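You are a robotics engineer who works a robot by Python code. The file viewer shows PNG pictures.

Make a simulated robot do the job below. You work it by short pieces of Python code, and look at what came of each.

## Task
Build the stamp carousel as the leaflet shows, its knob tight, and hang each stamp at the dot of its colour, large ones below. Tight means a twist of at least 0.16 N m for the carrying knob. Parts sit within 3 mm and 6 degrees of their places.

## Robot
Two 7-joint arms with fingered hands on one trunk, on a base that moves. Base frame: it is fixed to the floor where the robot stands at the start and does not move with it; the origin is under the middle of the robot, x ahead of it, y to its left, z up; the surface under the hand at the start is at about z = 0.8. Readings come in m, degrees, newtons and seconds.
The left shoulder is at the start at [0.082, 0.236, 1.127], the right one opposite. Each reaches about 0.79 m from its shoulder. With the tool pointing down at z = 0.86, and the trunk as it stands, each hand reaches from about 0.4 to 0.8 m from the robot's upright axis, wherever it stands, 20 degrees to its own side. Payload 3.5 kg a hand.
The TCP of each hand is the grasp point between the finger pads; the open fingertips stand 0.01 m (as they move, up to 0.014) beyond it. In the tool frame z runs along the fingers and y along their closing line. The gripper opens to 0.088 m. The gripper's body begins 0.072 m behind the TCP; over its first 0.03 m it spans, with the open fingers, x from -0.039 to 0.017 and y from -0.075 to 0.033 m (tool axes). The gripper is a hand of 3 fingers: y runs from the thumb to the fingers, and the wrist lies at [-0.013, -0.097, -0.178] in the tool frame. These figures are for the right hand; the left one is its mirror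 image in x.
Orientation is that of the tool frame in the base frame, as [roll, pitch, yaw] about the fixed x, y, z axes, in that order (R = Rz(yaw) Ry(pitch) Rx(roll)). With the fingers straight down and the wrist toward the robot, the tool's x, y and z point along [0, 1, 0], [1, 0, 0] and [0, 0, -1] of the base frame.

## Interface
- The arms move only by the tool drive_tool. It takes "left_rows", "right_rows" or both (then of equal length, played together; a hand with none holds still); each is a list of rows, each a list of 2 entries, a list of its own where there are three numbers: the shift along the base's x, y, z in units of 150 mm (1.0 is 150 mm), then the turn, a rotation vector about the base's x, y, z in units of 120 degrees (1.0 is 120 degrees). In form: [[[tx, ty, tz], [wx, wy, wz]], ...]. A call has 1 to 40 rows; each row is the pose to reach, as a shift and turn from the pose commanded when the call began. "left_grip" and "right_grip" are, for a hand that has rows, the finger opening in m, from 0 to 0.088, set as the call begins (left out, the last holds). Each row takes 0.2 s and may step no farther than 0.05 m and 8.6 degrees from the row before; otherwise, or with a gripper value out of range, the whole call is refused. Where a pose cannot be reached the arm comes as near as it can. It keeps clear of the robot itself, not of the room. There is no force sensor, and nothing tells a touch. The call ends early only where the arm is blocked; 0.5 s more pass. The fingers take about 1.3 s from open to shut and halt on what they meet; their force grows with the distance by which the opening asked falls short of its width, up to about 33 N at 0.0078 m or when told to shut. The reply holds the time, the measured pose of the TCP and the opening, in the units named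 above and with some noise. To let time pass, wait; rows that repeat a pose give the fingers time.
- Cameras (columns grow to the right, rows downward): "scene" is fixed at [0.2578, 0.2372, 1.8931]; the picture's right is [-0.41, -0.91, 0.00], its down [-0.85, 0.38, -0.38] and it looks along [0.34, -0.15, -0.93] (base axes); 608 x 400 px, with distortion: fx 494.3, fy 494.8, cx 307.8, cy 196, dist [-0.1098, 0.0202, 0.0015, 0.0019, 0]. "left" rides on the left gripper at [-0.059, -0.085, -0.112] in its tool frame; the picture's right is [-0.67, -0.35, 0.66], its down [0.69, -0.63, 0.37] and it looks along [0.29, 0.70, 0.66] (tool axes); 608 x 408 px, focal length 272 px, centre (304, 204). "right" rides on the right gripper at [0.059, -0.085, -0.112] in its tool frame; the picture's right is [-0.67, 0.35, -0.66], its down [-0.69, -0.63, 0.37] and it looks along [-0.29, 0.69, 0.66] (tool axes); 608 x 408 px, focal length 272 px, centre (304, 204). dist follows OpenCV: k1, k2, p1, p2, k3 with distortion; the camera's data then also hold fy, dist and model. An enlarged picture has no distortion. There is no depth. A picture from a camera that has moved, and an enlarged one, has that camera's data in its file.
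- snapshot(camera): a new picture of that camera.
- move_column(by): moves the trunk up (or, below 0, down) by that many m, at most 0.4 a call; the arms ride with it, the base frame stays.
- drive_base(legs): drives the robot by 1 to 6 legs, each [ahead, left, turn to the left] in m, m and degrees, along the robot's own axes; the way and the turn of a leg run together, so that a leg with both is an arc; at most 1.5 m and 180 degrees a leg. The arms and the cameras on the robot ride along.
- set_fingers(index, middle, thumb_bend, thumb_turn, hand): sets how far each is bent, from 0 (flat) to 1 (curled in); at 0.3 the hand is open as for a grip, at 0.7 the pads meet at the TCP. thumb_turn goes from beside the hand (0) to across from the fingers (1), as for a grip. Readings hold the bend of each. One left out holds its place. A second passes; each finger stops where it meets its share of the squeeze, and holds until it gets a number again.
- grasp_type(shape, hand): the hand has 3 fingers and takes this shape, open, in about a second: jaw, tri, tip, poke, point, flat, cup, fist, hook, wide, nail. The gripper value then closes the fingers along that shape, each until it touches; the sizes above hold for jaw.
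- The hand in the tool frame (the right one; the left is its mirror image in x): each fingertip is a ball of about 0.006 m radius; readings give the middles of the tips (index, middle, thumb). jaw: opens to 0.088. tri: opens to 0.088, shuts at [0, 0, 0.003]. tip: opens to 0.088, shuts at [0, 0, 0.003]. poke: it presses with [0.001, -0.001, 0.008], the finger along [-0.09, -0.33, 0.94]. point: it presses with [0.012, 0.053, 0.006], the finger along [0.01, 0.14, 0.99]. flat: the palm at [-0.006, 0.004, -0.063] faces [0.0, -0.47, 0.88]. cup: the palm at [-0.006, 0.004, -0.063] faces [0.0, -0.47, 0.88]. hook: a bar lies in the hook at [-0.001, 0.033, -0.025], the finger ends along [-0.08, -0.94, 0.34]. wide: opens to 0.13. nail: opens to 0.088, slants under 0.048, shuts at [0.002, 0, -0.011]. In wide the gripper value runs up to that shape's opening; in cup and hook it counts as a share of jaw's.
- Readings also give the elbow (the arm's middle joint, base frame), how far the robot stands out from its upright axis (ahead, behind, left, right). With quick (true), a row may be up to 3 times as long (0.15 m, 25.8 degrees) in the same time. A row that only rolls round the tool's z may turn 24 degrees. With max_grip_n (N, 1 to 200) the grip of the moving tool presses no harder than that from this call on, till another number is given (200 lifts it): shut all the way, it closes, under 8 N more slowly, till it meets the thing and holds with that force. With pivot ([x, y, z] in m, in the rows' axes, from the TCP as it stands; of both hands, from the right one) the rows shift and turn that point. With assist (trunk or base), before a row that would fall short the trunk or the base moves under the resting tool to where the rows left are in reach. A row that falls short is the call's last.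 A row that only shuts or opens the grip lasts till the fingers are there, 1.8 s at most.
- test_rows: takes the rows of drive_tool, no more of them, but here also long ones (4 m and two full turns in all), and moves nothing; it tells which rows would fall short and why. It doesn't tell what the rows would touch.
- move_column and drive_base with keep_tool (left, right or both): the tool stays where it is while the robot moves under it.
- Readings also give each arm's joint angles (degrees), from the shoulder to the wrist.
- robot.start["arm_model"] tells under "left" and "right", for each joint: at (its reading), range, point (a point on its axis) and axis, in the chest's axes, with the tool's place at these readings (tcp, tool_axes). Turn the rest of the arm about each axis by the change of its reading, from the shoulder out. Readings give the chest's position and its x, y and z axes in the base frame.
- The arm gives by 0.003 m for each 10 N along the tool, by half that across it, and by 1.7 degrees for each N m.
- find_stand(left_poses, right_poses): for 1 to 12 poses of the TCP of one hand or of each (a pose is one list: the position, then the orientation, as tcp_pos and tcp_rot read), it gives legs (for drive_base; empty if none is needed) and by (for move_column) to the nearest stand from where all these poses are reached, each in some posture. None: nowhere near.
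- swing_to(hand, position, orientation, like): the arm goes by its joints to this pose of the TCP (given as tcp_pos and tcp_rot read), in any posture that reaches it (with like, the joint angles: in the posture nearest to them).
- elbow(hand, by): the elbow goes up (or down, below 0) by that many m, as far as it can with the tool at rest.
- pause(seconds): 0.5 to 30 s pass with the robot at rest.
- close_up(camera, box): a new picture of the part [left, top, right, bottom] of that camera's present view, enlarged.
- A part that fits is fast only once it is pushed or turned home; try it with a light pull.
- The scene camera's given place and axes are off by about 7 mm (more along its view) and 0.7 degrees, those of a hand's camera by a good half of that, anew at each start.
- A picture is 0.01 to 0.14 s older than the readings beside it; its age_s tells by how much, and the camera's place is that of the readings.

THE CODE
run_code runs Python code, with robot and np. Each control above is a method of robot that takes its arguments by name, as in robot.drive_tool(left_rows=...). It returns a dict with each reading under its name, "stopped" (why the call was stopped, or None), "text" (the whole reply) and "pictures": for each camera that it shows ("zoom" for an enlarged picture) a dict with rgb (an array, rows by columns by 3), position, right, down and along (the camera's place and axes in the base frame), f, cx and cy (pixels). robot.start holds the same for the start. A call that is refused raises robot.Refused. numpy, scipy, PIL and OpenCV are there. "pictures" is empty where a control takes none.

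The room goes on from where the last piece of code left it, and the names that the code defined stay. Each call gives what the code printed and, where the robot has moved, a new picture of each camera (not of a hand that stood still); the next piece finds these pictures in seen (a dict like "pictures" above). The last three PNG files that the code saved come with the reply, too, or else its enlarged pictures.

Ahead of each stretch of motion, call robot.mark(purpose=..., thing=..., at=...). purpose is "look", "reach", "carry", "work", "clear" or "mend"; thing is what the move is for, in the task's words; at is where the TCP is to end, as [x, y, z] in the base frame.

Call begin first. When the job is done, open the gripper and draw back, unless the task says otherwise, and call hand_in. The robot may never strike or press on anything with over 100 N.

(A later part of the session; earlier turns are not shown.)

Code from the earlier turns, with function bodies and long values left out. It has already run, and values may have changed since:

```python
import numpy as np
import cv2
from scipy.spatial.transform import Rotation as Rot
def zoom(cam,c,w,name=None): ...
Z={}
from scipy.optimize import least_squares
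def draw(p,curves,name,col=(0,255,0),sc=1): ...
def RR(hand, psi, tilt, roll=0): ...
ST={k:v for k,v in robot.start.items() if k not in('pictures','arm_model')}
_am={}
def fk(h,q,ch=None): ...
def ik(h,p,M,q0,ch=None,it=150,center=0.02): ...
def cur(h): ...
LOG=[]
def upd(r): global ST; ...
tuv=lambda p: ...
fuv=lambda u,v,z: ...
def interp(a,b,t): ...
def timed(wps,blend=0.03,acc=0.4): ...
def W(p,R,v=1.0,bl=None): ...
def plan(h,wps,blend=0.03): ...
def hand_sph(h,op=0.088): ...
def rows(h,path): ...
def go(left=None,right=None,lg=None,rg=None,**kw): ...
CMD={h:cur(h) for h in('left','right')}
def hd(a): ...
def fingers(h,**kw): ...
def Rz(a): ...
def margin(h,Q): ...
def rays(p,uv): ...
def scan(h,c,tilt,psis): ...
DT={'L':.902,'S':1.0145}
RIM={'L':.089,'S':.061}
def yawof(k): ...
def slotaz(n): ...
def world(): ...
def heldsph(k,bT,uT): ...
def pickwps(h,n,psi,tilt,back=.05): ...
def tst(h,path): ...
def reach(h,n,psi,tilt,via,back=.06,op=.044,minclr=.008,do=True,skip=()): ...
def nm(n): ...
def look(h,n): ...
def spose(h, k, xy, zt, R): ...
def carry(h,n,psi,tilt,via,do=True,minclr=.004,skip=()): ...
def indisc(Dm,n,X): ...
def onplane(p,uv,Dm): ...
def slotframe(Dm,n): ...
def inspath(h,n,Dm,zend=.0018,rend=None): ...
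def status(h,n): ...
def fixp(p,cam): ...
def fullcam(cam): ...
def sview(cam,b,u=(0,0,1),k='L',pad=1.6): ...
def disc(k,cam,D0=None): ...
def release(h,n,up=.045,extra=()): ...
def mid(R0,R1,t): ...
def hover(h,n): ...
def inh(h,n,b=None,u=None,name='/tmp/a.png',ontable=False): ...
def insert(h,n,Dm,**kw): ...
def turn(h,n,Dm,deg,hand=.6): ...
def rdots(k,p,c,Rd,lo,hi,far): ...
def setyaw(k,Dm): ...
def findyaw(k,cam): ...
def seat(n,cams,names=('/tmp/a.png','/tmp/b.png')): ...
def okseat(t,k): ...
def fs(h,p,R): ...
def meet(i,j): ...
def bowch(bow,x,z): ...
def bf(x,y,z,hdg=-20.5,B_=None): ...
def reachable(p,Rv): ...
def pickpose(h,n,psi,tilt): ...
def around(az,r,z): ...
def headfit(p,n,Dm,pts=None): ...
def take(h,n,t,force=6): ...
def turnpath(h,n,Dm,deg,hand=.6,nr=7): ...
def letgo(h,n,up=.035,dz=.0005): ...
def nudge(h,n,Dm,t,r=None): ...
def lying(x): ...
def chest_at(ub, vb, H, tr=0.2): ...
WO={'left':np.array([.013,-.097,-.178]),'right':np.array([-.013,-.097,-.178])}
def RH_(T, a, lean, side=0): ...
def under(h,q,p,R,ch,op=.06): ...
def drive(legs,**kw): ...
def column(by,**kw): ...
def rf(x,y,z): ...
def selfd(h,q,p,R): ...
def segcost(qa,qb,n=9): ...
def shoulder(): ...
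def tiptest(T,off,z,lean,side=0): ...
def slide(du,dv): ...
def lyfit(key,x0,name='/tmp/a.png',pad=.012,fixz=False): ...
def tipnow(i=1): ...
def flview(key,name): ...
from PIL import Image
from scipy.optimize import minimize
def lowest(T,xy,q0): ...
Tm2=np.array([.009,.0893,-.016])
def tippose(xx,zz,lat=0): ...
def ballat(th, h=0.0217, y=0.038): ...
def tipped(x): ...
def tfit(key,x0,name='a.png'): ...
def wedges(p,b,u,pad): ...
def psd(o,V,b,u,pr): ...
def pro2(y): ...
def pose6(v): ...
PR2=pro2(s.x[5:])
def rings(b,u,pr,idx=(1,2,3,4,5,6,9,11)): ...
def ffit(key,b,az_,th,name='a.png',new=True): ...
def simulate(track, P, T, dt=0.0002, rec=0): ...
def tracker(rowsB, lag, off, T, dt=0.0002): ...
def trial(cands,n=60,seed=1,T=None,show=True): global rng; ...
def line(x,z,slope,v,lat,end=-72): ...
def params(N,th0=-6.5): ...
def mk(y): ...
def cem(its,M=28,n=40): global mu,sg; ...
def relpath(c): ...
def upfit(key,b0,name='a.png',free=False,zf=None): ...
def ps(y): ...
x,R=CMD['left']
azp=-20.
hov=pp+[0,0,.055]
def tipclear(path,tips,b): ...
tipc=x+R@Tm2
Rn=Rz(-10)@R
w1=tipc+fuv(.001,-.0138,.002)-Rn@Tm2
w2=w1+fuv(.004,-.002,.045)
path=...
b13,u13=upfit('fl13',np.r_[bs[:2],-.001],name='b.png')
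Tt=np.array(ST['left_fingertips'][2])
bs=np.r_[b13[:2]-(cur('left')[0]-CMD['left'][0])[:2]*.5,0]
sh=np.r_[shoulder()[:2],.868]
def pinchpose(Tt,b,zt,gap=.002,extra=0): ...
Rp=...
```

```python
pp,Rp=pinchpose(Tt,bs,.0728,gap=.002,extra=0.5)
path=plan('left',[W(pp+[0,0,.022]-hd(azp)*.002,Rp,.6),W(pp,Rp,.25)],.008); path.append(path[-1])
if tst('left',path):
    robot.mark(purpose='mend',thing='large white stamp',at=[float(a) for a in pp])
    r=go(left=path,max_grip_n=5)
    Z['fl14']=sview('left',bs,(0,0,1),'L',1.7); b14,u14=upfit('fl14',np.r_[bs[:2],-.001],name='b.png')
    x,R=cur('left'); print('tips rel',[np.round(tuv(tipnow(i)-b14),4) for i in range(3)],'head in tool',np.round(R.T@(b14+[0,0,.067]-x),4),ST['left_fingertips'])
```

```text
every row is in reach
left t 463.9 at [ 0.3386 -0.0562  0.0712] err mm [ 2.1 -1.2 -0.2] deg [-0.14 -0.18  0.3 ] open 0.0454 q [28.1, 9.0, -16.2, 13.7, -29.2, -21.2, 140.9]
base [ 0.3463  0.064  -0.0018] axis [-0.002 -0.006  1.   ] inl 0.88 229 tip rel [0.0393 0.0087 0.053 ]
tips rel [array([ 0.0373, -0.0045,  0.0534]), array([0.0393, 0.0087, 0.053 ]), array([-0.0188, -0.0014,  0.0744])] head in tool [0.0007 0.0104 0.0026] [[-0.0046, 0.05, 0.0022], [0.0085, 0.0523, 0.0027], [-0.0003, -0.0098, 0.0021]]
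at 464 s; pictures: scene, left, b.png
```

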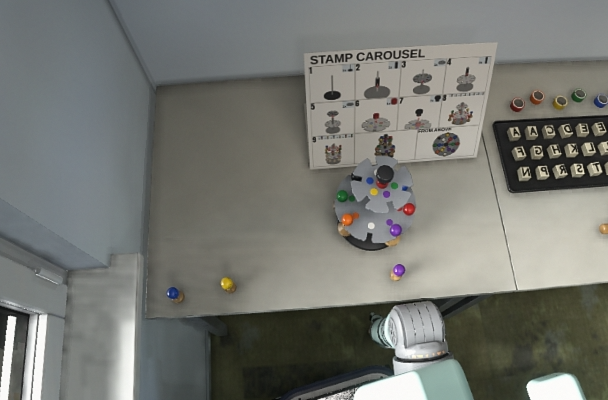

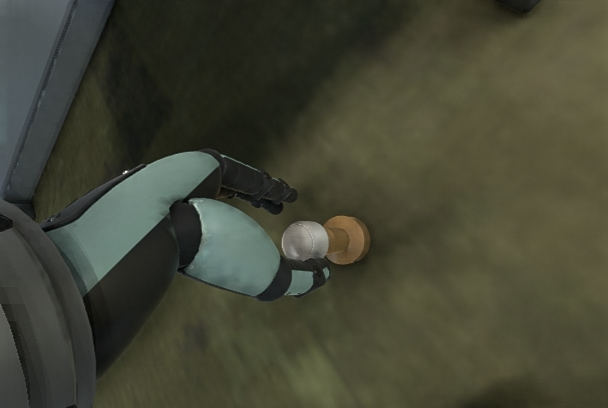

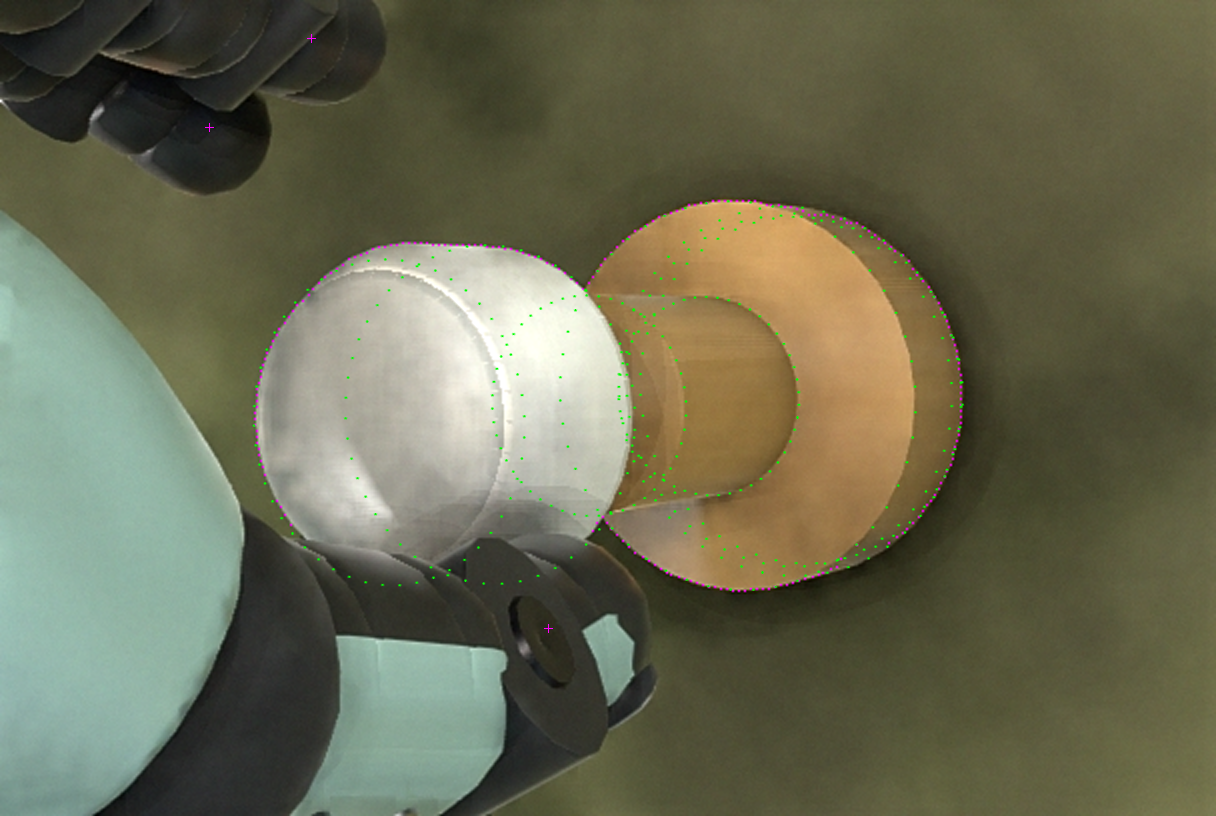

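```python
r=fingers('left',index=.7,middle=.7)
Z['fl15']=sview('left',bs,(0,0,1),'L',1.7); b15,u15=upfit('fl15',b14,name='b.png',free=True)
x,R=cur('left'); print('tips rel',[np.round(tuv(tipnow(i)-b14),4) for i in range(3)],'head in tool',np.round(R.T@(b15+u15*.067-x),4),np.round(R.T@u15,3))
```

```text
465.2 [0.43, 0.38, 0.68, 1.0] [[-0.0082, 0.0318, 0.006], [0.0114, 0.0409, 0.0052], [-0.0004, -0.0093, 0.0032]] 0.0277
base [ 0.3466  0.064  -0.0017] axis [ 0.003 -0.009  1.   ] inl 0.88 232 tip rel [0.0275 0.0116 0.0547]
tips rel [array([ 0.019 , -0.0082,  0.0559]), array([0.0279, 0.0115, 0.0548]), array([-0.0186, -0.0014,  0.0732])] head in tool [-0.      0.0108  0.0023] [ 0.057 -0.342 -0.938]
at 465 s; pictures: scene, left, b.png
```

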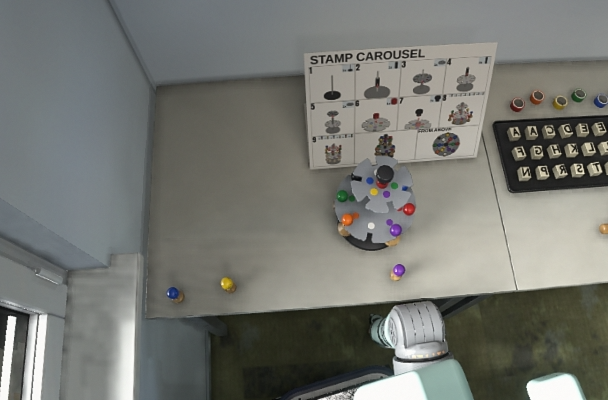

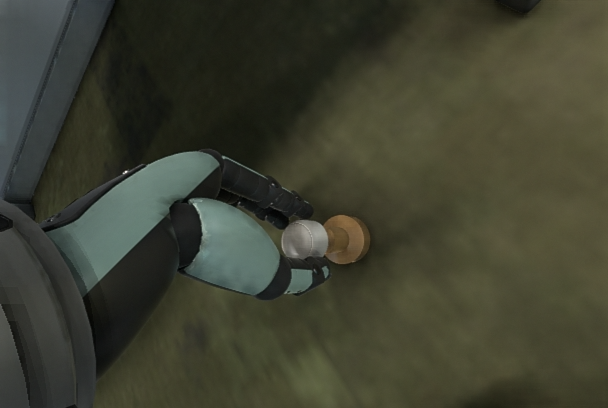

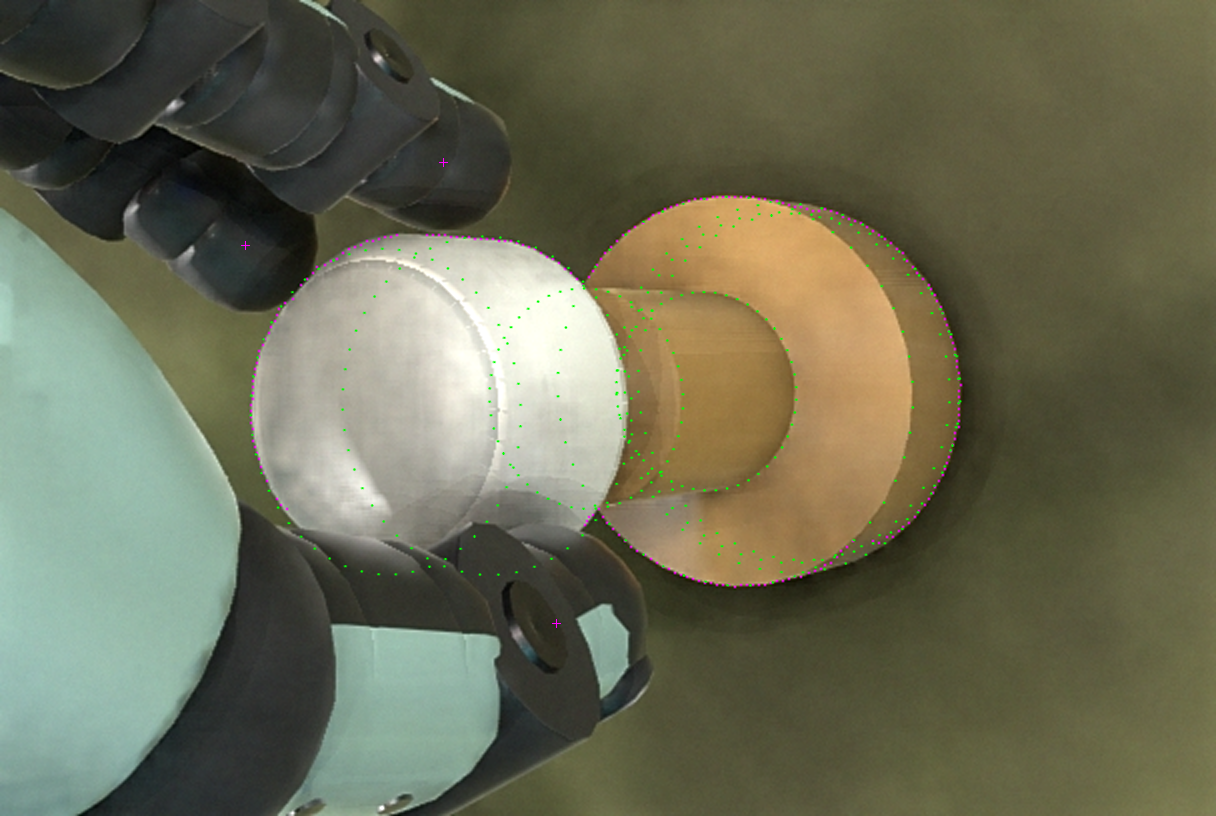

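```python
r=upd(robot.pause(seconds=.8)); print(r['t'],ST['left_bend'],ST['left_fingertips'],ST['left_opening'])
Z['fl16']=sview('left',bs,(0,0,1),'L',1.9); b16,u16=upfit('fl16',b14,name='b.png',free=True)
x,R=cur('left'); print('tips rel',[np.round(tuv(tipnow(i)-b14),4) for i in range(3)],'head in tool',np.round(R.T@(b16+u16*.067-x),4),np.round(R.T@u16,3))
```

```text
466.0 [0.5, 0.44, 0.66, 1.0] [[-0.0067, 0.0237, 0.0062], [0.0105, 0.0332, 0.0062], [0.0, -0.0124, 0.0033]] 0.022
base [ 0.3458  0.0628 -0.0016] axis [-0.02   0.013  1.   ] inl 0.91 174 tip rel [0.0208 0.0118 0.0563]
tips rel [array([ 0.0113, -0.0068,  0.0586]), array([0.0203, 0.0105, 0.0564]), array([-0.0216, -0.001 ,  0.0742])] head in tool [0.0003 0.0085 0.0031] [ 0.079 -0.363 -0.928]
at 466 s; pictures: scene, left, b.png
```

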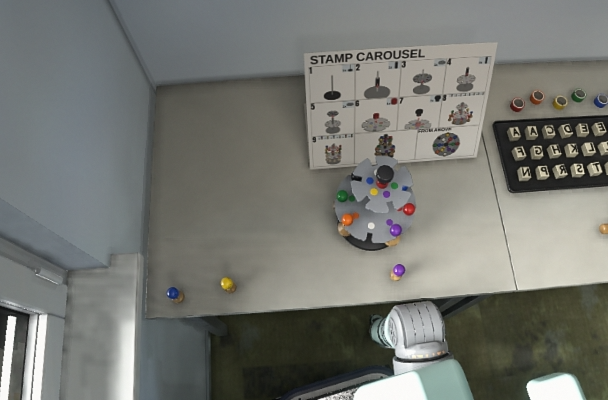

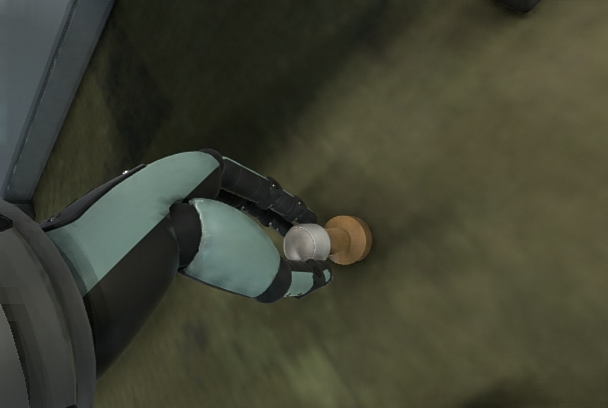

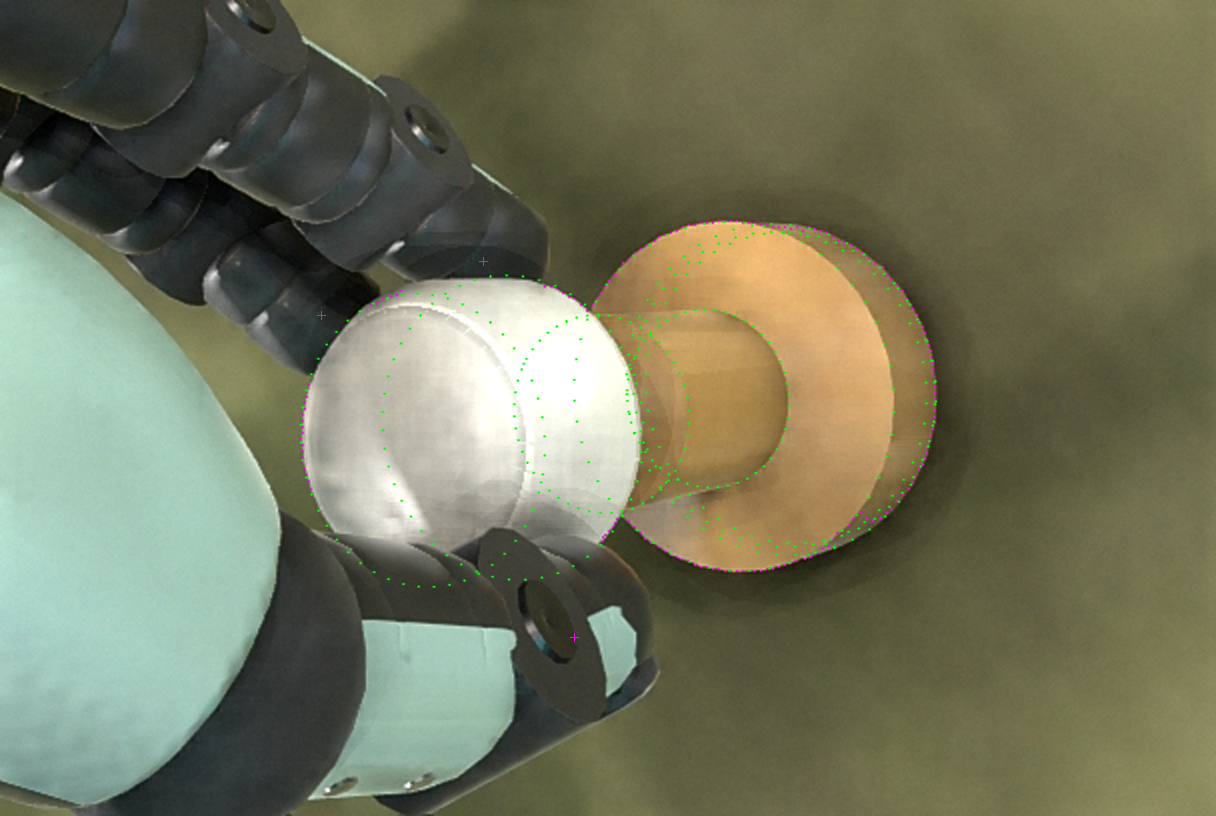

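```python
r=upd(robot.pause(seconds=1.0)); print(r['t'],ST['left_bend'],ST['left_fingertips'],ST['left_opening'])
Z['fl17']=sview('left',bs,(0,0,1),'L',1.9); b17,u17=upfit('fl17',b14,name='b.png',free=True)
x,R=cur('left'); print('tips rel',[np.round(tuv(tipnow(i)-b14),4) for i in range(3)],'head in tool',np.round(R.T@(b17+u17*.067-x),4),np.round(R.T@u17,3))
```

```text
467.0 [0.5, 0.52, 0.67, 1.0] [[-0.0069, 0.0245, 0.008], [0.0106, 0.0237, 0.0061], [0.0, -0.0094, 0.0035]] 0.0202
base [ 0.3443  0.0609 -0.0014] axis [0.006 0.04  0.999] inl 0.89 178 tip rel [0.0134 0.0135 0.0595]
tips rel [array([ 0.0115, -0.007 ,  0.0567]), array([0.0114, 0.0103, 0.0599]), array([-0.0188, -0.001 ,  0.0731])] head in tool [0.0003 0.0087 0.0029] [ 0.106 -0.338 -0.935]
at 467 s; pictures: scene, b.png
```

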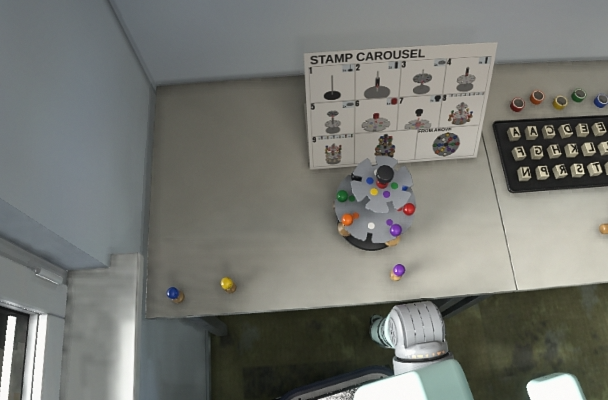

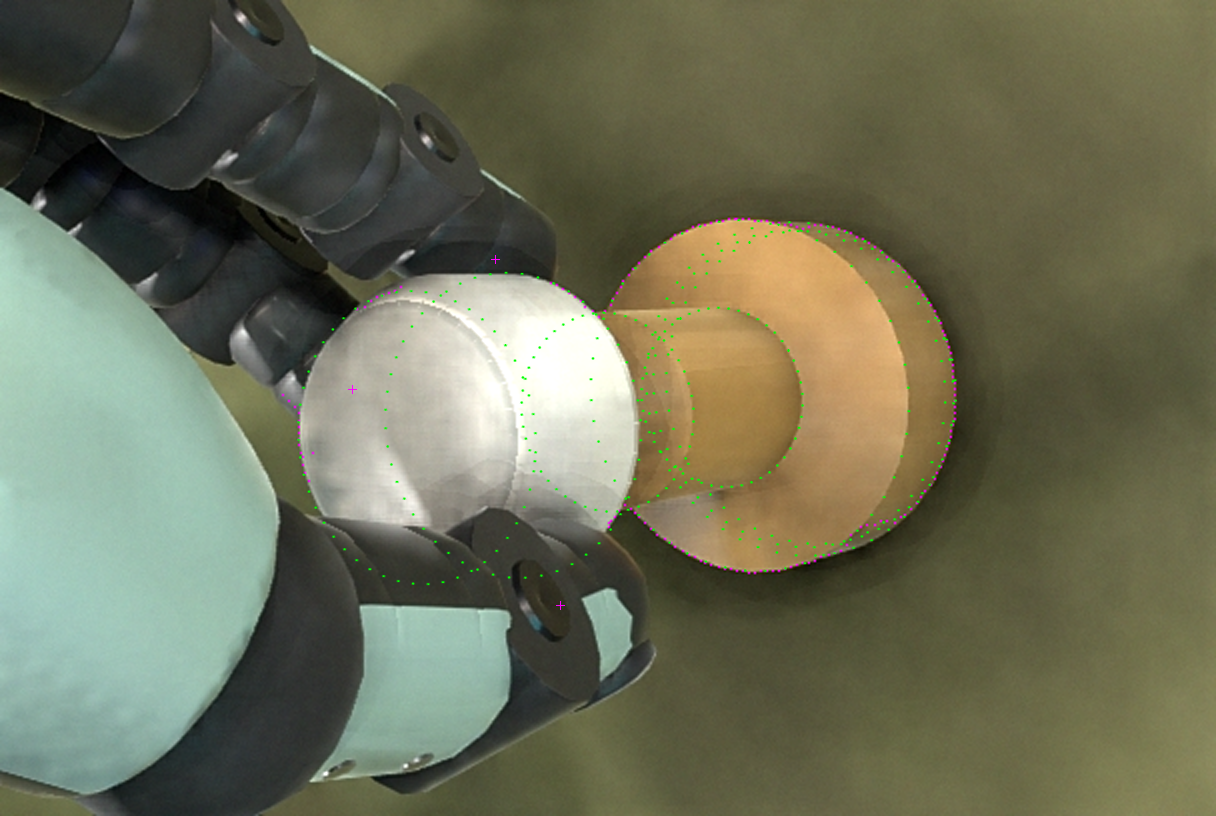

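```python
p0,R0=CMD['left']; path=[(p0+[0,0,dz],R0) for dz in (.002,.004,.006)]
robot.mark(purpose='mend',thing='large white stamp',at=[float(a) for a in path[-1][0]])
r=go(left=path); print(ST['left_bend'],ST['left_fingertips'])
def handfit(key,hb,hu,name='b.png',w=None):
    # free fit of the held white stamp, given its last pose in the tool frame
    x,R=cur('left'); p=Z[key]=sview('left',x+R@hb,R@hu,'L',1.9); v=np.r_[hb,hu[0]/-hu[2],hu[1]/-hu[2]]
    def ps(y): u=np.array([y[3],y[4],-1.]); return x+R@y[:3],R@u/np.linalg.norm(u)
    for it,fs in enumerate((3,1,.3,.2)):
        b,u=ps(v); e=wedges(p,b,u,.012 if it<2 else .004); o,V=rays(p,e)
        if len(e)<20: break
        s=least_squares(lambda y:psd(o,V,*ps(y),PR2)*1000,v,x_scale=[.001]*3+[.02,.02],loss='cauchy',f_scale=fs); v=s.x
    b,u=ps(v); q=dict(p); q['rgb']=(255*np.clip(p['rgb']/255*1.6,0,1)).astype(np.uint8)
    for a in e: cv2.circle(q['rgb'],(int(a[0]),int(a[1])),0,(255,0,255),-1)
    draw(q,rings(b,u,PR2)+[(x+R@np.array(t))[None] for t in ST['left_fingertips']],name,sc=2); hb,hu=R.T@(b-x),R.T@u
    print('base',np.round(tuv(b),4),'head in tool',np.round(hb+hu*.067,4),'axis',np.round(hu,3),len(e),'tips (h,r)',[np.round([(np.array(t)-hb)@hu,np.linalg.norm(np.cross(np.array(t)-hb,hu))],4) for t in ST['left_fingertips']]); return hb,hu
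hb,hu=handfit('fl18',R.T@(b17-x),R.T@u17)
```

```text
left t 468.5 at [ 0.3392 -0.0561  0.0783] err mm [ 2.7 -1.1  0.9] deg [-0.14 -0.18  0.3 ] open 0.0201 q [22.0, 10.1, -13.5, 26.7, -20.2, -27.7, 130.9]
[0.5, 0.52, 0.67, 1.0] [[-0.0069, 0.0245, 0.008], [0.0115, 0.0235, 0.0069], [0.0002, -0.0114, 0.0034]]
base [0.3436 0.0605 0.006 ] head in tool [0.0002 0.0082 0.0028] axis [ 0.116 -0.328 -0.938] 178 tips (h,r) [array([0.0559, 0.0149]), array([0.0594, 0.0179]), array([0.0728, 0.0187])]
at 469 s; pictures: scene, left, b.png
```

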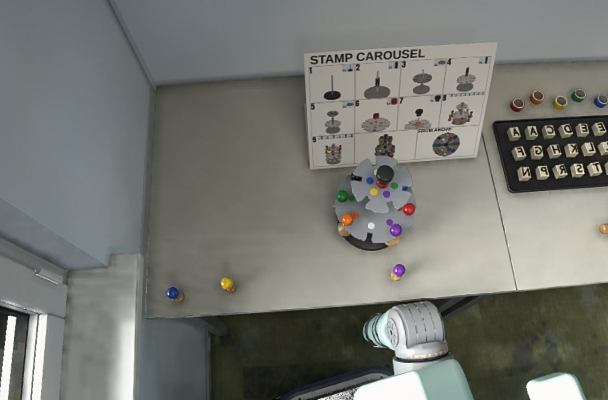

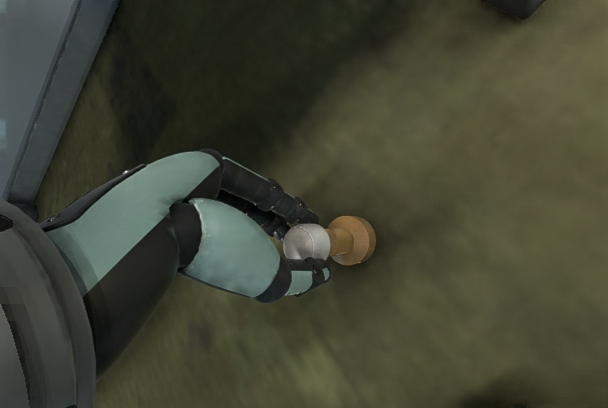

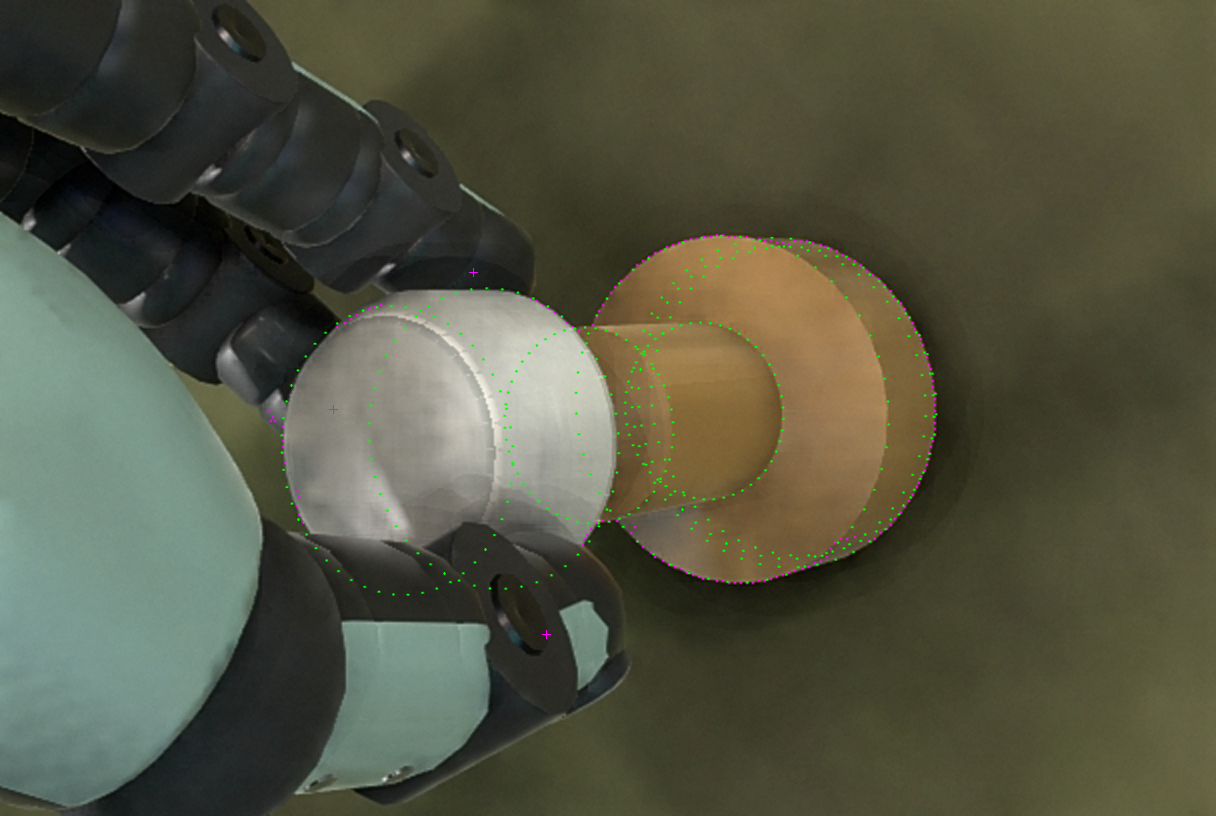

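```python
bx,by,hh_=ST['robot x, y, heading']; p0,R0=CMD['left']; Rrob=Rz(-hh_)@R0; prob=Rz(-hh_)@(p0-[bx,by,0]); print(prob, np.round(Rrob,2), RIM, DT)
# make the held stamp upright
Rup=Rot.align_vectors([[0,0,1.]],[Rrob@hu])[0].as_matrix()@Rrob; print('y az in robot frame',np.degrees(np.arctan2(Rup[1,1],Rup[0,1])))
def robpose(ub,vb,H,p,R): return fuv(ub,vb,0)+Rz(H-20)@np.array(p),Rz(H-20)@R
q=np.array(ST['left_joint angles']); ch=chest_at(0,0,0,.2)
wp=[prob,(.30,.36,.2),(.42,.35,.45),(.47,.31,.76)]
for a,b in zip(wp[:-1],wp[1:]):
    for f in np.linspace(0,1,6)[1:]:
        q,e,ea,P=ik('left',*robpose(0,0,0,np.array(a)*(1-f)+np.array(b)*f,Rup),q,ch,it=30,center=.004)
    print(b,np.round(q),'%.4f'%e,np.round(tuv(P[3]),2))
for tr in (.15,.1,.05,.019):
    ch=chest_at(0,0,0,tr); q,e,ea,P=ik('left',*robpose(0,0,0,(.47,.31,.76+ch[0][2]-.881),Rup),q,ch,it=30,center=.004); print(tr,np.round(q),'%.4f'%e,np.round(tuv(P[3]),2))
ch=chest_at(-.028,.013,-.5,.019); SP=fuv(.43,.31,.8); Rs=Rz(-20.5)@Rup
q,e,ea,P=ik('left',SP-Rs@hb,Rs,q,ch,it=40,center=.004); print('set down',np.round(q),e,np.round(tuv(P[3]),2)); qs=q
for psi in (-60,-45,-30,-15,0):
    R=RR('left',psi,65); q1,e1,_,P1=ik('left',SP+[0,0,.068],R,qs,ch,it=60,center=.004); q2,e2,_,P2=ik('left',around(144,.0735,.911),R,q1,ch,it=60,center=.004)
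    print(psi,np.round(q1),'%.4f'%e1,np.round(q2),'%.4f'%e2,np.round(tuv(P2[3]),2))
```

```text
[0.2044 0.3099 0.0774] [[-0.98  0.18 -0.14]
 [ 0.21  0.92 -0.33]
 [ 0.07 -0.35 -0.94]] {'L': 0.089, 'S': 0.061} {'L': 0.902, 'S': 1.0145}
y az in robot frame 80.22354381151963
(0.3, 0.36, 0.2) [  6.  15.  -1.  80.  13. -70. 108.] 0.0000 [0.08 0.32 0.59]
(0.42, 0.35, 0.45) [  22.    0.   23.  123.   38. -143.  110.] 0.0000 [0.16 0.24 0.56]
(0.47, 0.31, 0.76) [  99.  -15.   52.  133.  -27. -160.   58.] 0.0000 [0.44 0.08 0.75]
0.15 [  96.  -17.   56.  125.  -29. -154.   60.] 0.0000 [0.4  0.08 0.83]
0.1 [  93.  -18.   59.  118.  -31. -149.   63.] 0.0000 [0.37 0.08 0.91]
0.05 [  90.  -19.   62.  112.  -32. -145.   64.] 0.0000 [0.35 0.08 0.98]
0.019 [  89.  -19.   64.  108.  -34. -142.   65.] 0.0000 [0.34 0.08 1.02]
set down [  62.  -22.   48.  112.   -8. -150.   83.] 1.5665838994361778e-05 [0.25 0.11 0.91]
-60 [  26.  -13.   25.  138.   26. -124.   71.] 0.0000 [  33.  -20.   -3.  130.    8. -132.   93.] 0.0000 [0.16 0.13 0.84]
-45 [  25.  -13.   17.  137.   10. -123.   85.] 0.0000 [  34.  -21.   -6.  126.   -4. -135.  108.] 0.0000 [0.16 0.12 0.84]
-30 [  27.  -15.   12.  133.   -4. -125.   99.] 0.0000 [  37.  -22.   -8.  119.   -7. -144.  127.] 0.0000 [0.17 0.11 0.85]
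-15 [  30.  -18.   11.  127.  -15. -128.  113.] 0.0000 [  42.  -22.   -7.  111.    1. -162.  155.] 0.0000 [0.18 0.11 0.86]
0 [  36.  -21.   14.  120.  -24. -133.  127.] 0.0000 [  44.  -22.   -3.  104.   -2. -163.  168.] 0.0231 [0.19 0.11 0.87]
at 469 s; pictures: none, as the robot has not moved
```

```python
def fam(p,R,ch,seeds,h='left'):
    for s_ in seeds:
        q,e,ea,P=ik(h,p,R,s_,ch,it=80,center=.001); print('   ',np.round(q),'%.4f'%e,'elbow',np.round(tuv(P[3]),2),'margin %.0f'%margin(h,q[None]).min())
SE=[[74,92,-31,119,119,-104,81],[60,60,-40,115,70,-80,70],[45,35,-25,120,50,-90,80]]
ch=chest_at(0,0,0,.2)
for b in [(.30,.36,.2),(.40,.36,.45),(.47,.33,.76)]:
    print(b); fam(*robpose(0,0,0,b,Rup),ch,SE)
ch=chest_at(0,0,0,.019); print('up'); fam(*robpose(0,0,0,(.45,.33,.97),Rup),ch,SE)
ch=chest_at(-.028,.013,-.5,.019); print('set'); fam(SP-Rs@hb,Rs,ch,SE)
for psi in (-50,-30,-10):
    R=RR('left',psi,65); print(psi); fam(SP+[0,0,.068],R,ch,SE[:2]); fam(around(144,.0735,.911),R,ch,SE[:2])
for l in LOG:
    if 330<l['t']<425: print(l['t'],l['left_joint angles'],l['left_tcp_pos'],l['trunk travel left (down, up)'])
```

```text
(0.3, 0.36, 0.2)
    [ 21.  48. -53.  81.  33. -66. 152.] 0.0000 elbow [0.18 0.44 0.63] margin 20
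    [ 14.  41. -37.  80.  29. -69. 140.] 0.0000 elbow [0.14 0.42 0.62] margin 32
    [  7.  26. -15.  80.  20. -71. 121.] 0.0000 elbow [0.1  0.36 0.6 ] margin 49
(0.4, 0.36, 0.45)
    [ 39.  86. -53. 127.  75. -93. 168.] 0.0000 elbow [0.27 0.52 0.81] margin 4
    [  24.   78.  -33.  126.   76. -104.  165.] 0.0000 elbow [0.23 0.52 0.77] margin 7
    [  11.   25.    8.  125.   65. -146.  140.] 0.0000 elbow [0.13 0.37 0.59] margin 18
(0.47, 0.33, 0.76)
    [ 169.  104. -132.  131.  140. -123.  171.] 0.0025 elbow [0.28 0.5  0.99] margin 1
    [ 169.  104. -132.  131.  140. -123.  171.] 0.0025 elbow [0.28 0.5  0.99] margin 1
    [ 169.  104. -132.  131.  140. -123.  171.] 0.0025 elbow [0.28 0.5  0.99] margin 1
up
    [  94.   86.  -74.  113.  138. -128.  169.] 0.0000 elbow [0.24 0.49 1.18] margin 3
    [  94.   86.  -74.  113.  138. -128.  169.] 0.0000 elbow [0.24 0.49 1.18] margin 3
    [  94.   86.  -74.  113.  138. -129.  169.] 0.0000 elbow [0.24 0.49 1.18] margin 3
set
    [  86.   77.  -80.  113.  121. -114.  170.] 0.0000 elbow [0.25 0.48 1.14] margin 2
    [  86.   77.  -80.  113.  121. -114.  170.] 0.0000 elbow [0.25 0.48 1.14] margin 2
    [  86.   77.  -80.  113.  121. -114.  170.] 0.0000 elbow [0.25 0.48 1.14] margin 2
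-50
    [  34.   72.  -32.  138.   69. -121.  170.] 0.0000 elbow [0.16 0.52 1.01] margin 2
    [  30.   68.  -27.  138.   69. -125.  168.] 0.0000 elbow [0.16 0.51 0.99] margin 4
    [  39.   23.  -26.  128.   65. -163.  171.] 0.0257 elbow [0.22 0.33 0.86] margin 1
    [  39.   23.  -26.  128.   65. -163.  171.] 0.0257 elbow [0.22 0.33 0.86] margin 1
-30
    [  24.   10.   -1.  133.   40. -159.  147.] 0.0000 elbow [0.14 0.29 0.81] margin 5
    [  24.   10.   -1.  133.   39. -159.  146.] 0.0000 elbow [0.14 0.29 0.81] margin 5
    [ 150.   26. -146.  105.  132.  -61.  171.] 0.0461 elbow [0.27 0.19 1.33] margin 1
    [  38.  -16.  -11.  119.   10. -159.  142.] 0.0000 elbow [0.18 0.14 0.85] margin 5
-10
    [  30.   -4.    2.  125.   15. -159.  149.] 0.0000 elbow [0.16 0.21 0.82] margin 5
    [  30.   -5.    2.  125.   14. -158.  148.] 0.0000 elbow [0.16 0.21 0.82] margin 6
    [ 145.   25. -146.   94.  149.  -73.  171.] 0.0539 elbow [0.29 0.19 1.31] margin 1
    [  42.  -22.   -6.  109.    0. -163.  160.] 0.0070 elbow [0.19 0.11 0.86] margin 1
330.1 [116.0, 56.1, -108.2, 122.7, -146.5, 107.6, -47.8] [0.5063, 0.0149, 0.9159] [-0.186, 0.269]
332.9 [108.5, 71.6, -115.9, 126.7, -153.3, 110.5, -32.1] [0.5235, 0.1603, 0.8736] [-0.186, 0.269]
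334.4 [108.5, 71.6, -115.9, 126.6, -153.3, 110.5, -32.1] [0.5236, 0.1603, 0.8735] [-0.186, 0.269]
337.0 [118.5, 38.4, -103.1, 115.5, -136.8, 128.8, -29.6] [0.443, -0.0228, 0.9189] [-0.186, 0.269]
338.0 [118.0, 39.2, -104.3, 108.2, -135.3, 125.2, -36.5] [0.4757, -0.0289, 0.9173] [-0.181, 0.274]
339.9 [118.8, 55.7, -110.3, 123.8, -147.1, 107.0, -47.4] [0.507, 0.0145, 0.9156] [-0.181, 0.274]
341.4 [118.8, 55.6, -110.3, 123.8, -147.1, 107.1, -47.4] [0.507, 0.0145, 0.9156] [-0.181, 0.274]
344.5 [102.4, 72.4, -109.6, 102.3, -150.3, 64.4, -61.4] [0.6677, 0.0966, 0.8708] [-0.181, 0.274]
346.0 [102.4, 72.4, -109.6, 102.3, -150.3, 64.4, -61.4] [0.6677, 0.0966, 0.8707] [-0.181, 0.274]
349.5 [118.3, 36.8, -103.7, 116.9, -140.4, 129.5, -24.4] [0.4437, -0.0277, 0.9163] [-0.181, 0.274]
350.9 [130.5, 41.0, -99.2, 120.7, -131.3, 134.7, -30.5] [0.4179, -0.0255, 1.0024] [-0.181, 0.274]
353.7 [114.4, 99.1, -115.9, 125.6, -149.7, 66.4, -72.3] [0.588, 0.1846, 0.9358] [-0.181, 0.274]
355.4 [106.9, 87.6, -118.8, 120.3, -159.2, 62.7, -56.8] [0.6021, 0.1595, 0.8718] [-0.181, 0.274]
356.1 [106.9, 88.0, -118.8, 120.3, -159.1, 62.5, -57.1] [0.6028, 0.1614, 0.8709] [-0.181, 0.274]
357.6 [106.9, 88.0, -118.8, 120.3, -159.1, 62.5, -57.1] [0.6027, 0.1611, 0.871] [-0.181, 0.274]
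360.0 [121.0, 72.6, -114.7, 135.3, -152.7, 108.0, -41.9] [0.5093, 0.0987, 0.9337] [-0.181, 0.274]
362.3 [119.3, 19.3, -104.3, 78.8, -123.8, 135.6, -30.3] [0.4562, -0.1077, 0.9187] [-0.181, 0.274]
363.3 [116.3, 23.3, -104.4, 77.8, -125.9, 134.7, -35.1] [0.4829, -0.0874, 0.9123] [-0.181, 0.274]
367.0 [119.9, 54.2, -111.5, 123.2, -144.3, 107.8, -43.9] [0.5028, 0.0171, 0.9131] [-0.181, 0.274]
368.9 [119.7, 54.3, -111.5, 123.2, -144.3, 107.7, -43.8] [0.5032, 0.0177, 0.9116] [-0.181, 0.274]
372.9 [98.2, 70.9, -116.2, 62.4, -128.8, 98.7, -53.6] [0.6989, 0.3792, 0.8706] [-0.181, 0.274]
373.6 [98.7, 71.7, -116.4, 63.4, -129.0, 98.9, -53.5] [0.6975, 0.3815, 0.8726] [-0.181, 0.274]
374.2 [98.4, 71.5, -116.3, 63.1, -128.9, 98.8, -53.5] [0.6984, 0.381, 0.8716] [-0.181, 0.274]
375.7 [98.5, 71.5, -116.3, 63.1, -128.9, 98.8, -53.5] [0.6983, 0.3811, 0.8718] [-0.181, 0.274]
379.7 [120.1, 37.4, -104.8, 114.4, -132.2, 125.3, -24.2] [0.4414, -0.0243, 0.9161] [-0.181, 0.274]
380.9 [120.1, 37.3, -105.8, 107.8, -131.3, 122.7, -29.8] [0.4698, -0.036, 0.9171] [-0.181, 0.274]
382.6 [121.5, 53.0, -110.4, 125.3, -144.2, 109.2, -40.0] [0.4912, 0.0048, 0.918] [-0.181, 0.274]
384.2 [121.5, 52.8, -110.3, 125.2, -144.1, 109.3, -39.9] [0.4912, 0.0036, 0.915] [-0.176, 0.279]
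386.9 [117.3, 101.1, -117.0, 121.8, -144.1, 55.8, -75.3] [0.6089, 0.1797, 0.9479] [-0.176, 0.279]
388.6 [117.3, 101.1, -117.0, 121.8, -144.2, 55.8, -75.2] [0.6089, 0.1796, 0.9476] [-0.176, 0.279]
391.2 [117.3, 101.1, -117.0, 121.9, -144.2, 55.9, -75.2] [0.6093, 0.1798, 0.9474] [-0.176, 0.279]
392.5 [117.3, 101.1, -117.0, 121.9, -144.2, 55.9, -75.2] [0.6092, 0.1796, 0.9475] [-0.176, 0.279]
394.4 [117.3, 101.1, -117.0, 121.9, -144.2, 55.9, -75.2] [0.6093, 0.1798, 0.9474] [-0.176, 0.279]
396.3 [117.3, 101.1, -117.0, 121.9, -144.2, 55.9, -75.2] [0.6093, 0.1798, 0.9474] [-0.176, 0.279]
397.0 [117.3, 101.1, -117.0, 121.9, -144.2, 55.9, -75.2] [0.6093, 0.1798, 0.9474] [-0.176, 0.279]
398.3 [117.3, 101.1, -117.0, 121.9, -144.2, 55.9, -75.2] [0.6093, 0.1797, 0.9474] [-0.176, 0.279]
401.3 [118.2, 100.5, -118.2, 121.6, -144.1, 55.7, -74.9] [0.6099, 0.1794, 0.9483] [-0.176, 0.279]
402.6 [118.2, 100.5, -118.2, 121.6, -144.1, 55.8, -74.9] [0.6095, 0.1795, 0.9486] [-0.176, 0.279]
406.3 [120.4, 100.8, -120.2, 121.7, -143.8, 55.6, -75.1] [0.6096, 0.1792, 0.9488] [-0.176, 0.279]
407.0 [120.4, 100.8, -120.2, 121.7, -143.7, 55.6, -75.1] [0.6097, 0.1792, 0.9486] [-0.176, 0.279]
408.9 [120.4, 100.8, -120.2, 121.7, -143.8, 55.6, -75.1] [0.6096, 0.1792, 0.9486] [-0.176, 0.279]
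411.3 [120.4, 100.8, -120.2, 121.6, -143.7, 55.5, -75.1] [0.6094, 0.1786, 0.9493] [-0.176, 0.279]
413.9 [120.4, 100.8, -120.2, 121.7, -143.7, 55.5, -75.1] [0.296, 0.1994, 0.9495] [-0.175, 0.279]
416.6 [27.5, 68.5, -71.8, 102.0, -41.2, -16.4, 7.1] [0.1638, 0.1676, 0.6055] [-0.175, 0.279]
418.6 [-5.6, 8.9, -0.3, 72.7, 26.2, -67.1, 45.2] [-0.0451, 0.2435, 0.4103] [-0.175, 0.279]
421.9 [-5.9, 3.2, 7.8, 94.8, 26.3, -71.2, 40.3] [-0.046, 0.2418, 0.2361] [0.0, 0.454]
422.8 [-5.9, 3.2, 7.8, 94.7, 26.3, -71.2, 40.3] [-0.0461, 0.2419, 0.2356] [0.0, 0.454]
at 469 s; pictures: none, as the robot has not moved
```

```python
ch=chest_at(-.028,.013,-.5,.019); SB=[[108,72,-116,127,-153,110,-32],[118,50,-108,120,-140,115,-40]]
for ya in (20,40,60):
    Rs=Rz(ya-80.2)@Rup; print('y az',ya); fam(SP-Rs@hb,Rs,ch,SB[:1])
for psi in (-50,-40,-30):
    R=RR('left',psi,65); print(psi); fam(SP+[0,0,.068],R,ch,SB[:1]); fam(around(144,.0735,.911),R,ch,SB[1:])
chU=chest_at(0,0,0,.019)
def rinfo(q,ch=chU):
    x,R,P,A=fk('left',q,ch); c,r=hand_sph('left',.04); wr=x+R@WO['left']; C=np.r_[x+c@R.T,[P[3]+(wr-P[3])*t for t in(0,.3,.6)],[x+R@(hb+hu*.01)]]; r=np.r_[r,[.05]*3,.02]; L=C@Rz(-20)
    sd=(np.hypot(np.maximum(np.abs(L[:,0]-.02)-.16,0),np.maximum(np.abs(L[:,1])-.17,0))-r).min()
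    return x@Rz(-20),np.degrees(np.arccos((R@hu)[2])),sd,(L[:,0]+r).max(),(L[:,1]+r).max()
qa,e,_,_=ik('left',*robpose(0,0,0,(.24,.36,.42),Rup),np.array(ST['left_joint angles']),chU,it=100,center=.002); print('qa',np.round(qa),e)
Rb=Rz(55+20.5-80.2)@Rup; qb,e,_,_=ik('left',*robpose(0,0,0,(.46,.30,.96),Rb),SB[0],chU,it=100,center=.004); print('qb',np.round(qb),e)
def seg(q0,q1,n=11):
    I=[rinfo(q0*(1-t)+q1*t) for t in np.linspace(0,1,n)]; X=np.array([i[0] for i in I]); d=X[-1]-X[0]; s_=np.clip((X-X[0])@d/(d@d),0,1)
    return max(i[1] for i in I),np.linalg.norm(X-X[0]-s_[:,None]*d,axis=1).max(),min(i[2] for i in I),X[:,2].min()-min(X[0,2],X[-1,2]),max(i[3] for i in I),max(i[4] for i in I)
print('direct',np.round(seg(qa,qb),3))
lo,hi=_am['left']['rng'].T
def cost(qm):
    c=0
    for s_ in (seg(qa,qm),seg(qm,qb)): c+=s_[0]+600*max(0,s_[1]-.14)+900*max(0,.05-s_[2])+900*max(0,-s_[3]-.02)+600*max(0,s_[4]-.60)+600*max(0,s_[5]-.58)
    return c+.1*(np.abs(qm-qa).max()+np.abs(qm-qb).max())
best=[]
for f in (.35,.5):
    s=minimize(cost,qa*(1-f)+qb*f,method='Powell',bounds=list(zip(lo+6,hi-6)),options=dict(maxfev=900,xtol=.5,ftol=.01)); best.append((s.fun,s.x)); print(round(s.fun),np.round(s.x),np.round(rinfo(s.x)[0],2),np.round(seg(qa,s.x),3),np.round(seg(s.x,qb),3))
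```

```text
y az 20
    [ 113.   79. -115.  119. -124.   82. -103.] 0.0000 elbow [0.24 0.47 1.21] margin 25
y az 40
    [ 111.   77. -113.  116. -122.   89.  -89.] 0.0000 elbow [0.25 0.46 1.21] margin 28
y az 60
    [ 109.   76. -109.  113. -119.   96.  -75.] 0.0000 elbow [0.26 0.46 1.2 ] margin 31
-50
    [ 130.   72. -146.  136. -163.   77.  -27.] 0.0073 elbow [0.25 0.44 1.25] margin 1
    [ 119.   54. -112.  130. -154.  103.  -37.] 0.0000 elbow [0.32 0.36 1.23] margin 10
-40
    [ 125.   70. -140.  137. -163.   88.  -23.] 0.0000 elbow [0.27 0.43 1.24] margin 1
    [ 119.   50. -111.  126. -149.  108.  -33.] 0.0000 elbow [0.33 0.34 1.23] margin 15
-30
    [ 111.   73. -121.  135. -163.  105.  -31.] 0.0000 elbow [0.27 0.45 1.2 ] margin 1
    [ 119.   47. -110.  121. -144.  114.  -30.] 0.0000 elbow [0.34 0.32 1.22] margin 20
qa [ -2.  16.  -7.  70.  14. -70. 108.] 3.1035460041573434e-07
qb [ 119.   81. -107.  112. -118.  108.  -92.] 3.899900513022469e-09
direct [74.327  0.313  0.098  0.     0.713  0.506]
68 [-13.  71. -67. 103. -43.  -5.  62.] [0.01 0.33 0.53] [15.742  0.062  0.093  0.     0.328  0.565] [30.482  0.14   0.056  0.     0.551  0.568]
59 [  18.   79. -104.   91.  -56.   20.   11.] [-0.02  0.46  0.54] [17.737  0.101  0.085  0.     0.377  0.58 ] [21.057  0.129  0.17   0.     0.552  0.58 ]
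at 469 s; pictures: none, as the robot has not moved
```

```python
QMID=best[1][1]
bx,by,hh_=ST['robot x, y, heading']; d1=Rz(-hh_)@fuv(-.08,0,0); p1=np.array([bx,by,0])+fuv(-.08,0,0)
th=np.radians(-20-hh_); Dd=(Rz(-hh_)@(fuv(-.27,-.06,0)-p1))[:2]; Vm=np.array([[np.sin(th),-(1-np.cos(th))],[1-np.cos(th),np.sin(th)]])/th; al=np.linalg.solve(Vm,Dd); print(d1,Dd,al,np.degrees(th))
robot.mark(purpose='mend',thing='large white stamp',at=[float(a) for a in robpose(-.27,-.06,0,prob,Rup)[0]])
r=drive([[d1[0],d1[1],0],[al[0],al[1],np.degrees(th)]]); print(r['stopped'])
hb,hu=handfit('fl19',hb,hu)
```

```text
[-0.0162 -0.0783  0.    ] [ 0.2188 -0.2292] [ 0.027  -0.3418] 78.3
472.8 base u,v [-0.2655 -0.0583] H 0.6 [0.607, 0.253, 0.372, 0.514]
None
base [-0.0582  0.2605  0.0046] head in tool [0.0003 0.0082 0.003 ] axis [ 0.119 -0.33  -0.936] 128 tips (h,r) [array([0.0561, 0.015 ]), array([0.0597, 0.0179]), array([0.0731, 0.0186])]
at 473 s; pictures: scene, right, left, b.png
```

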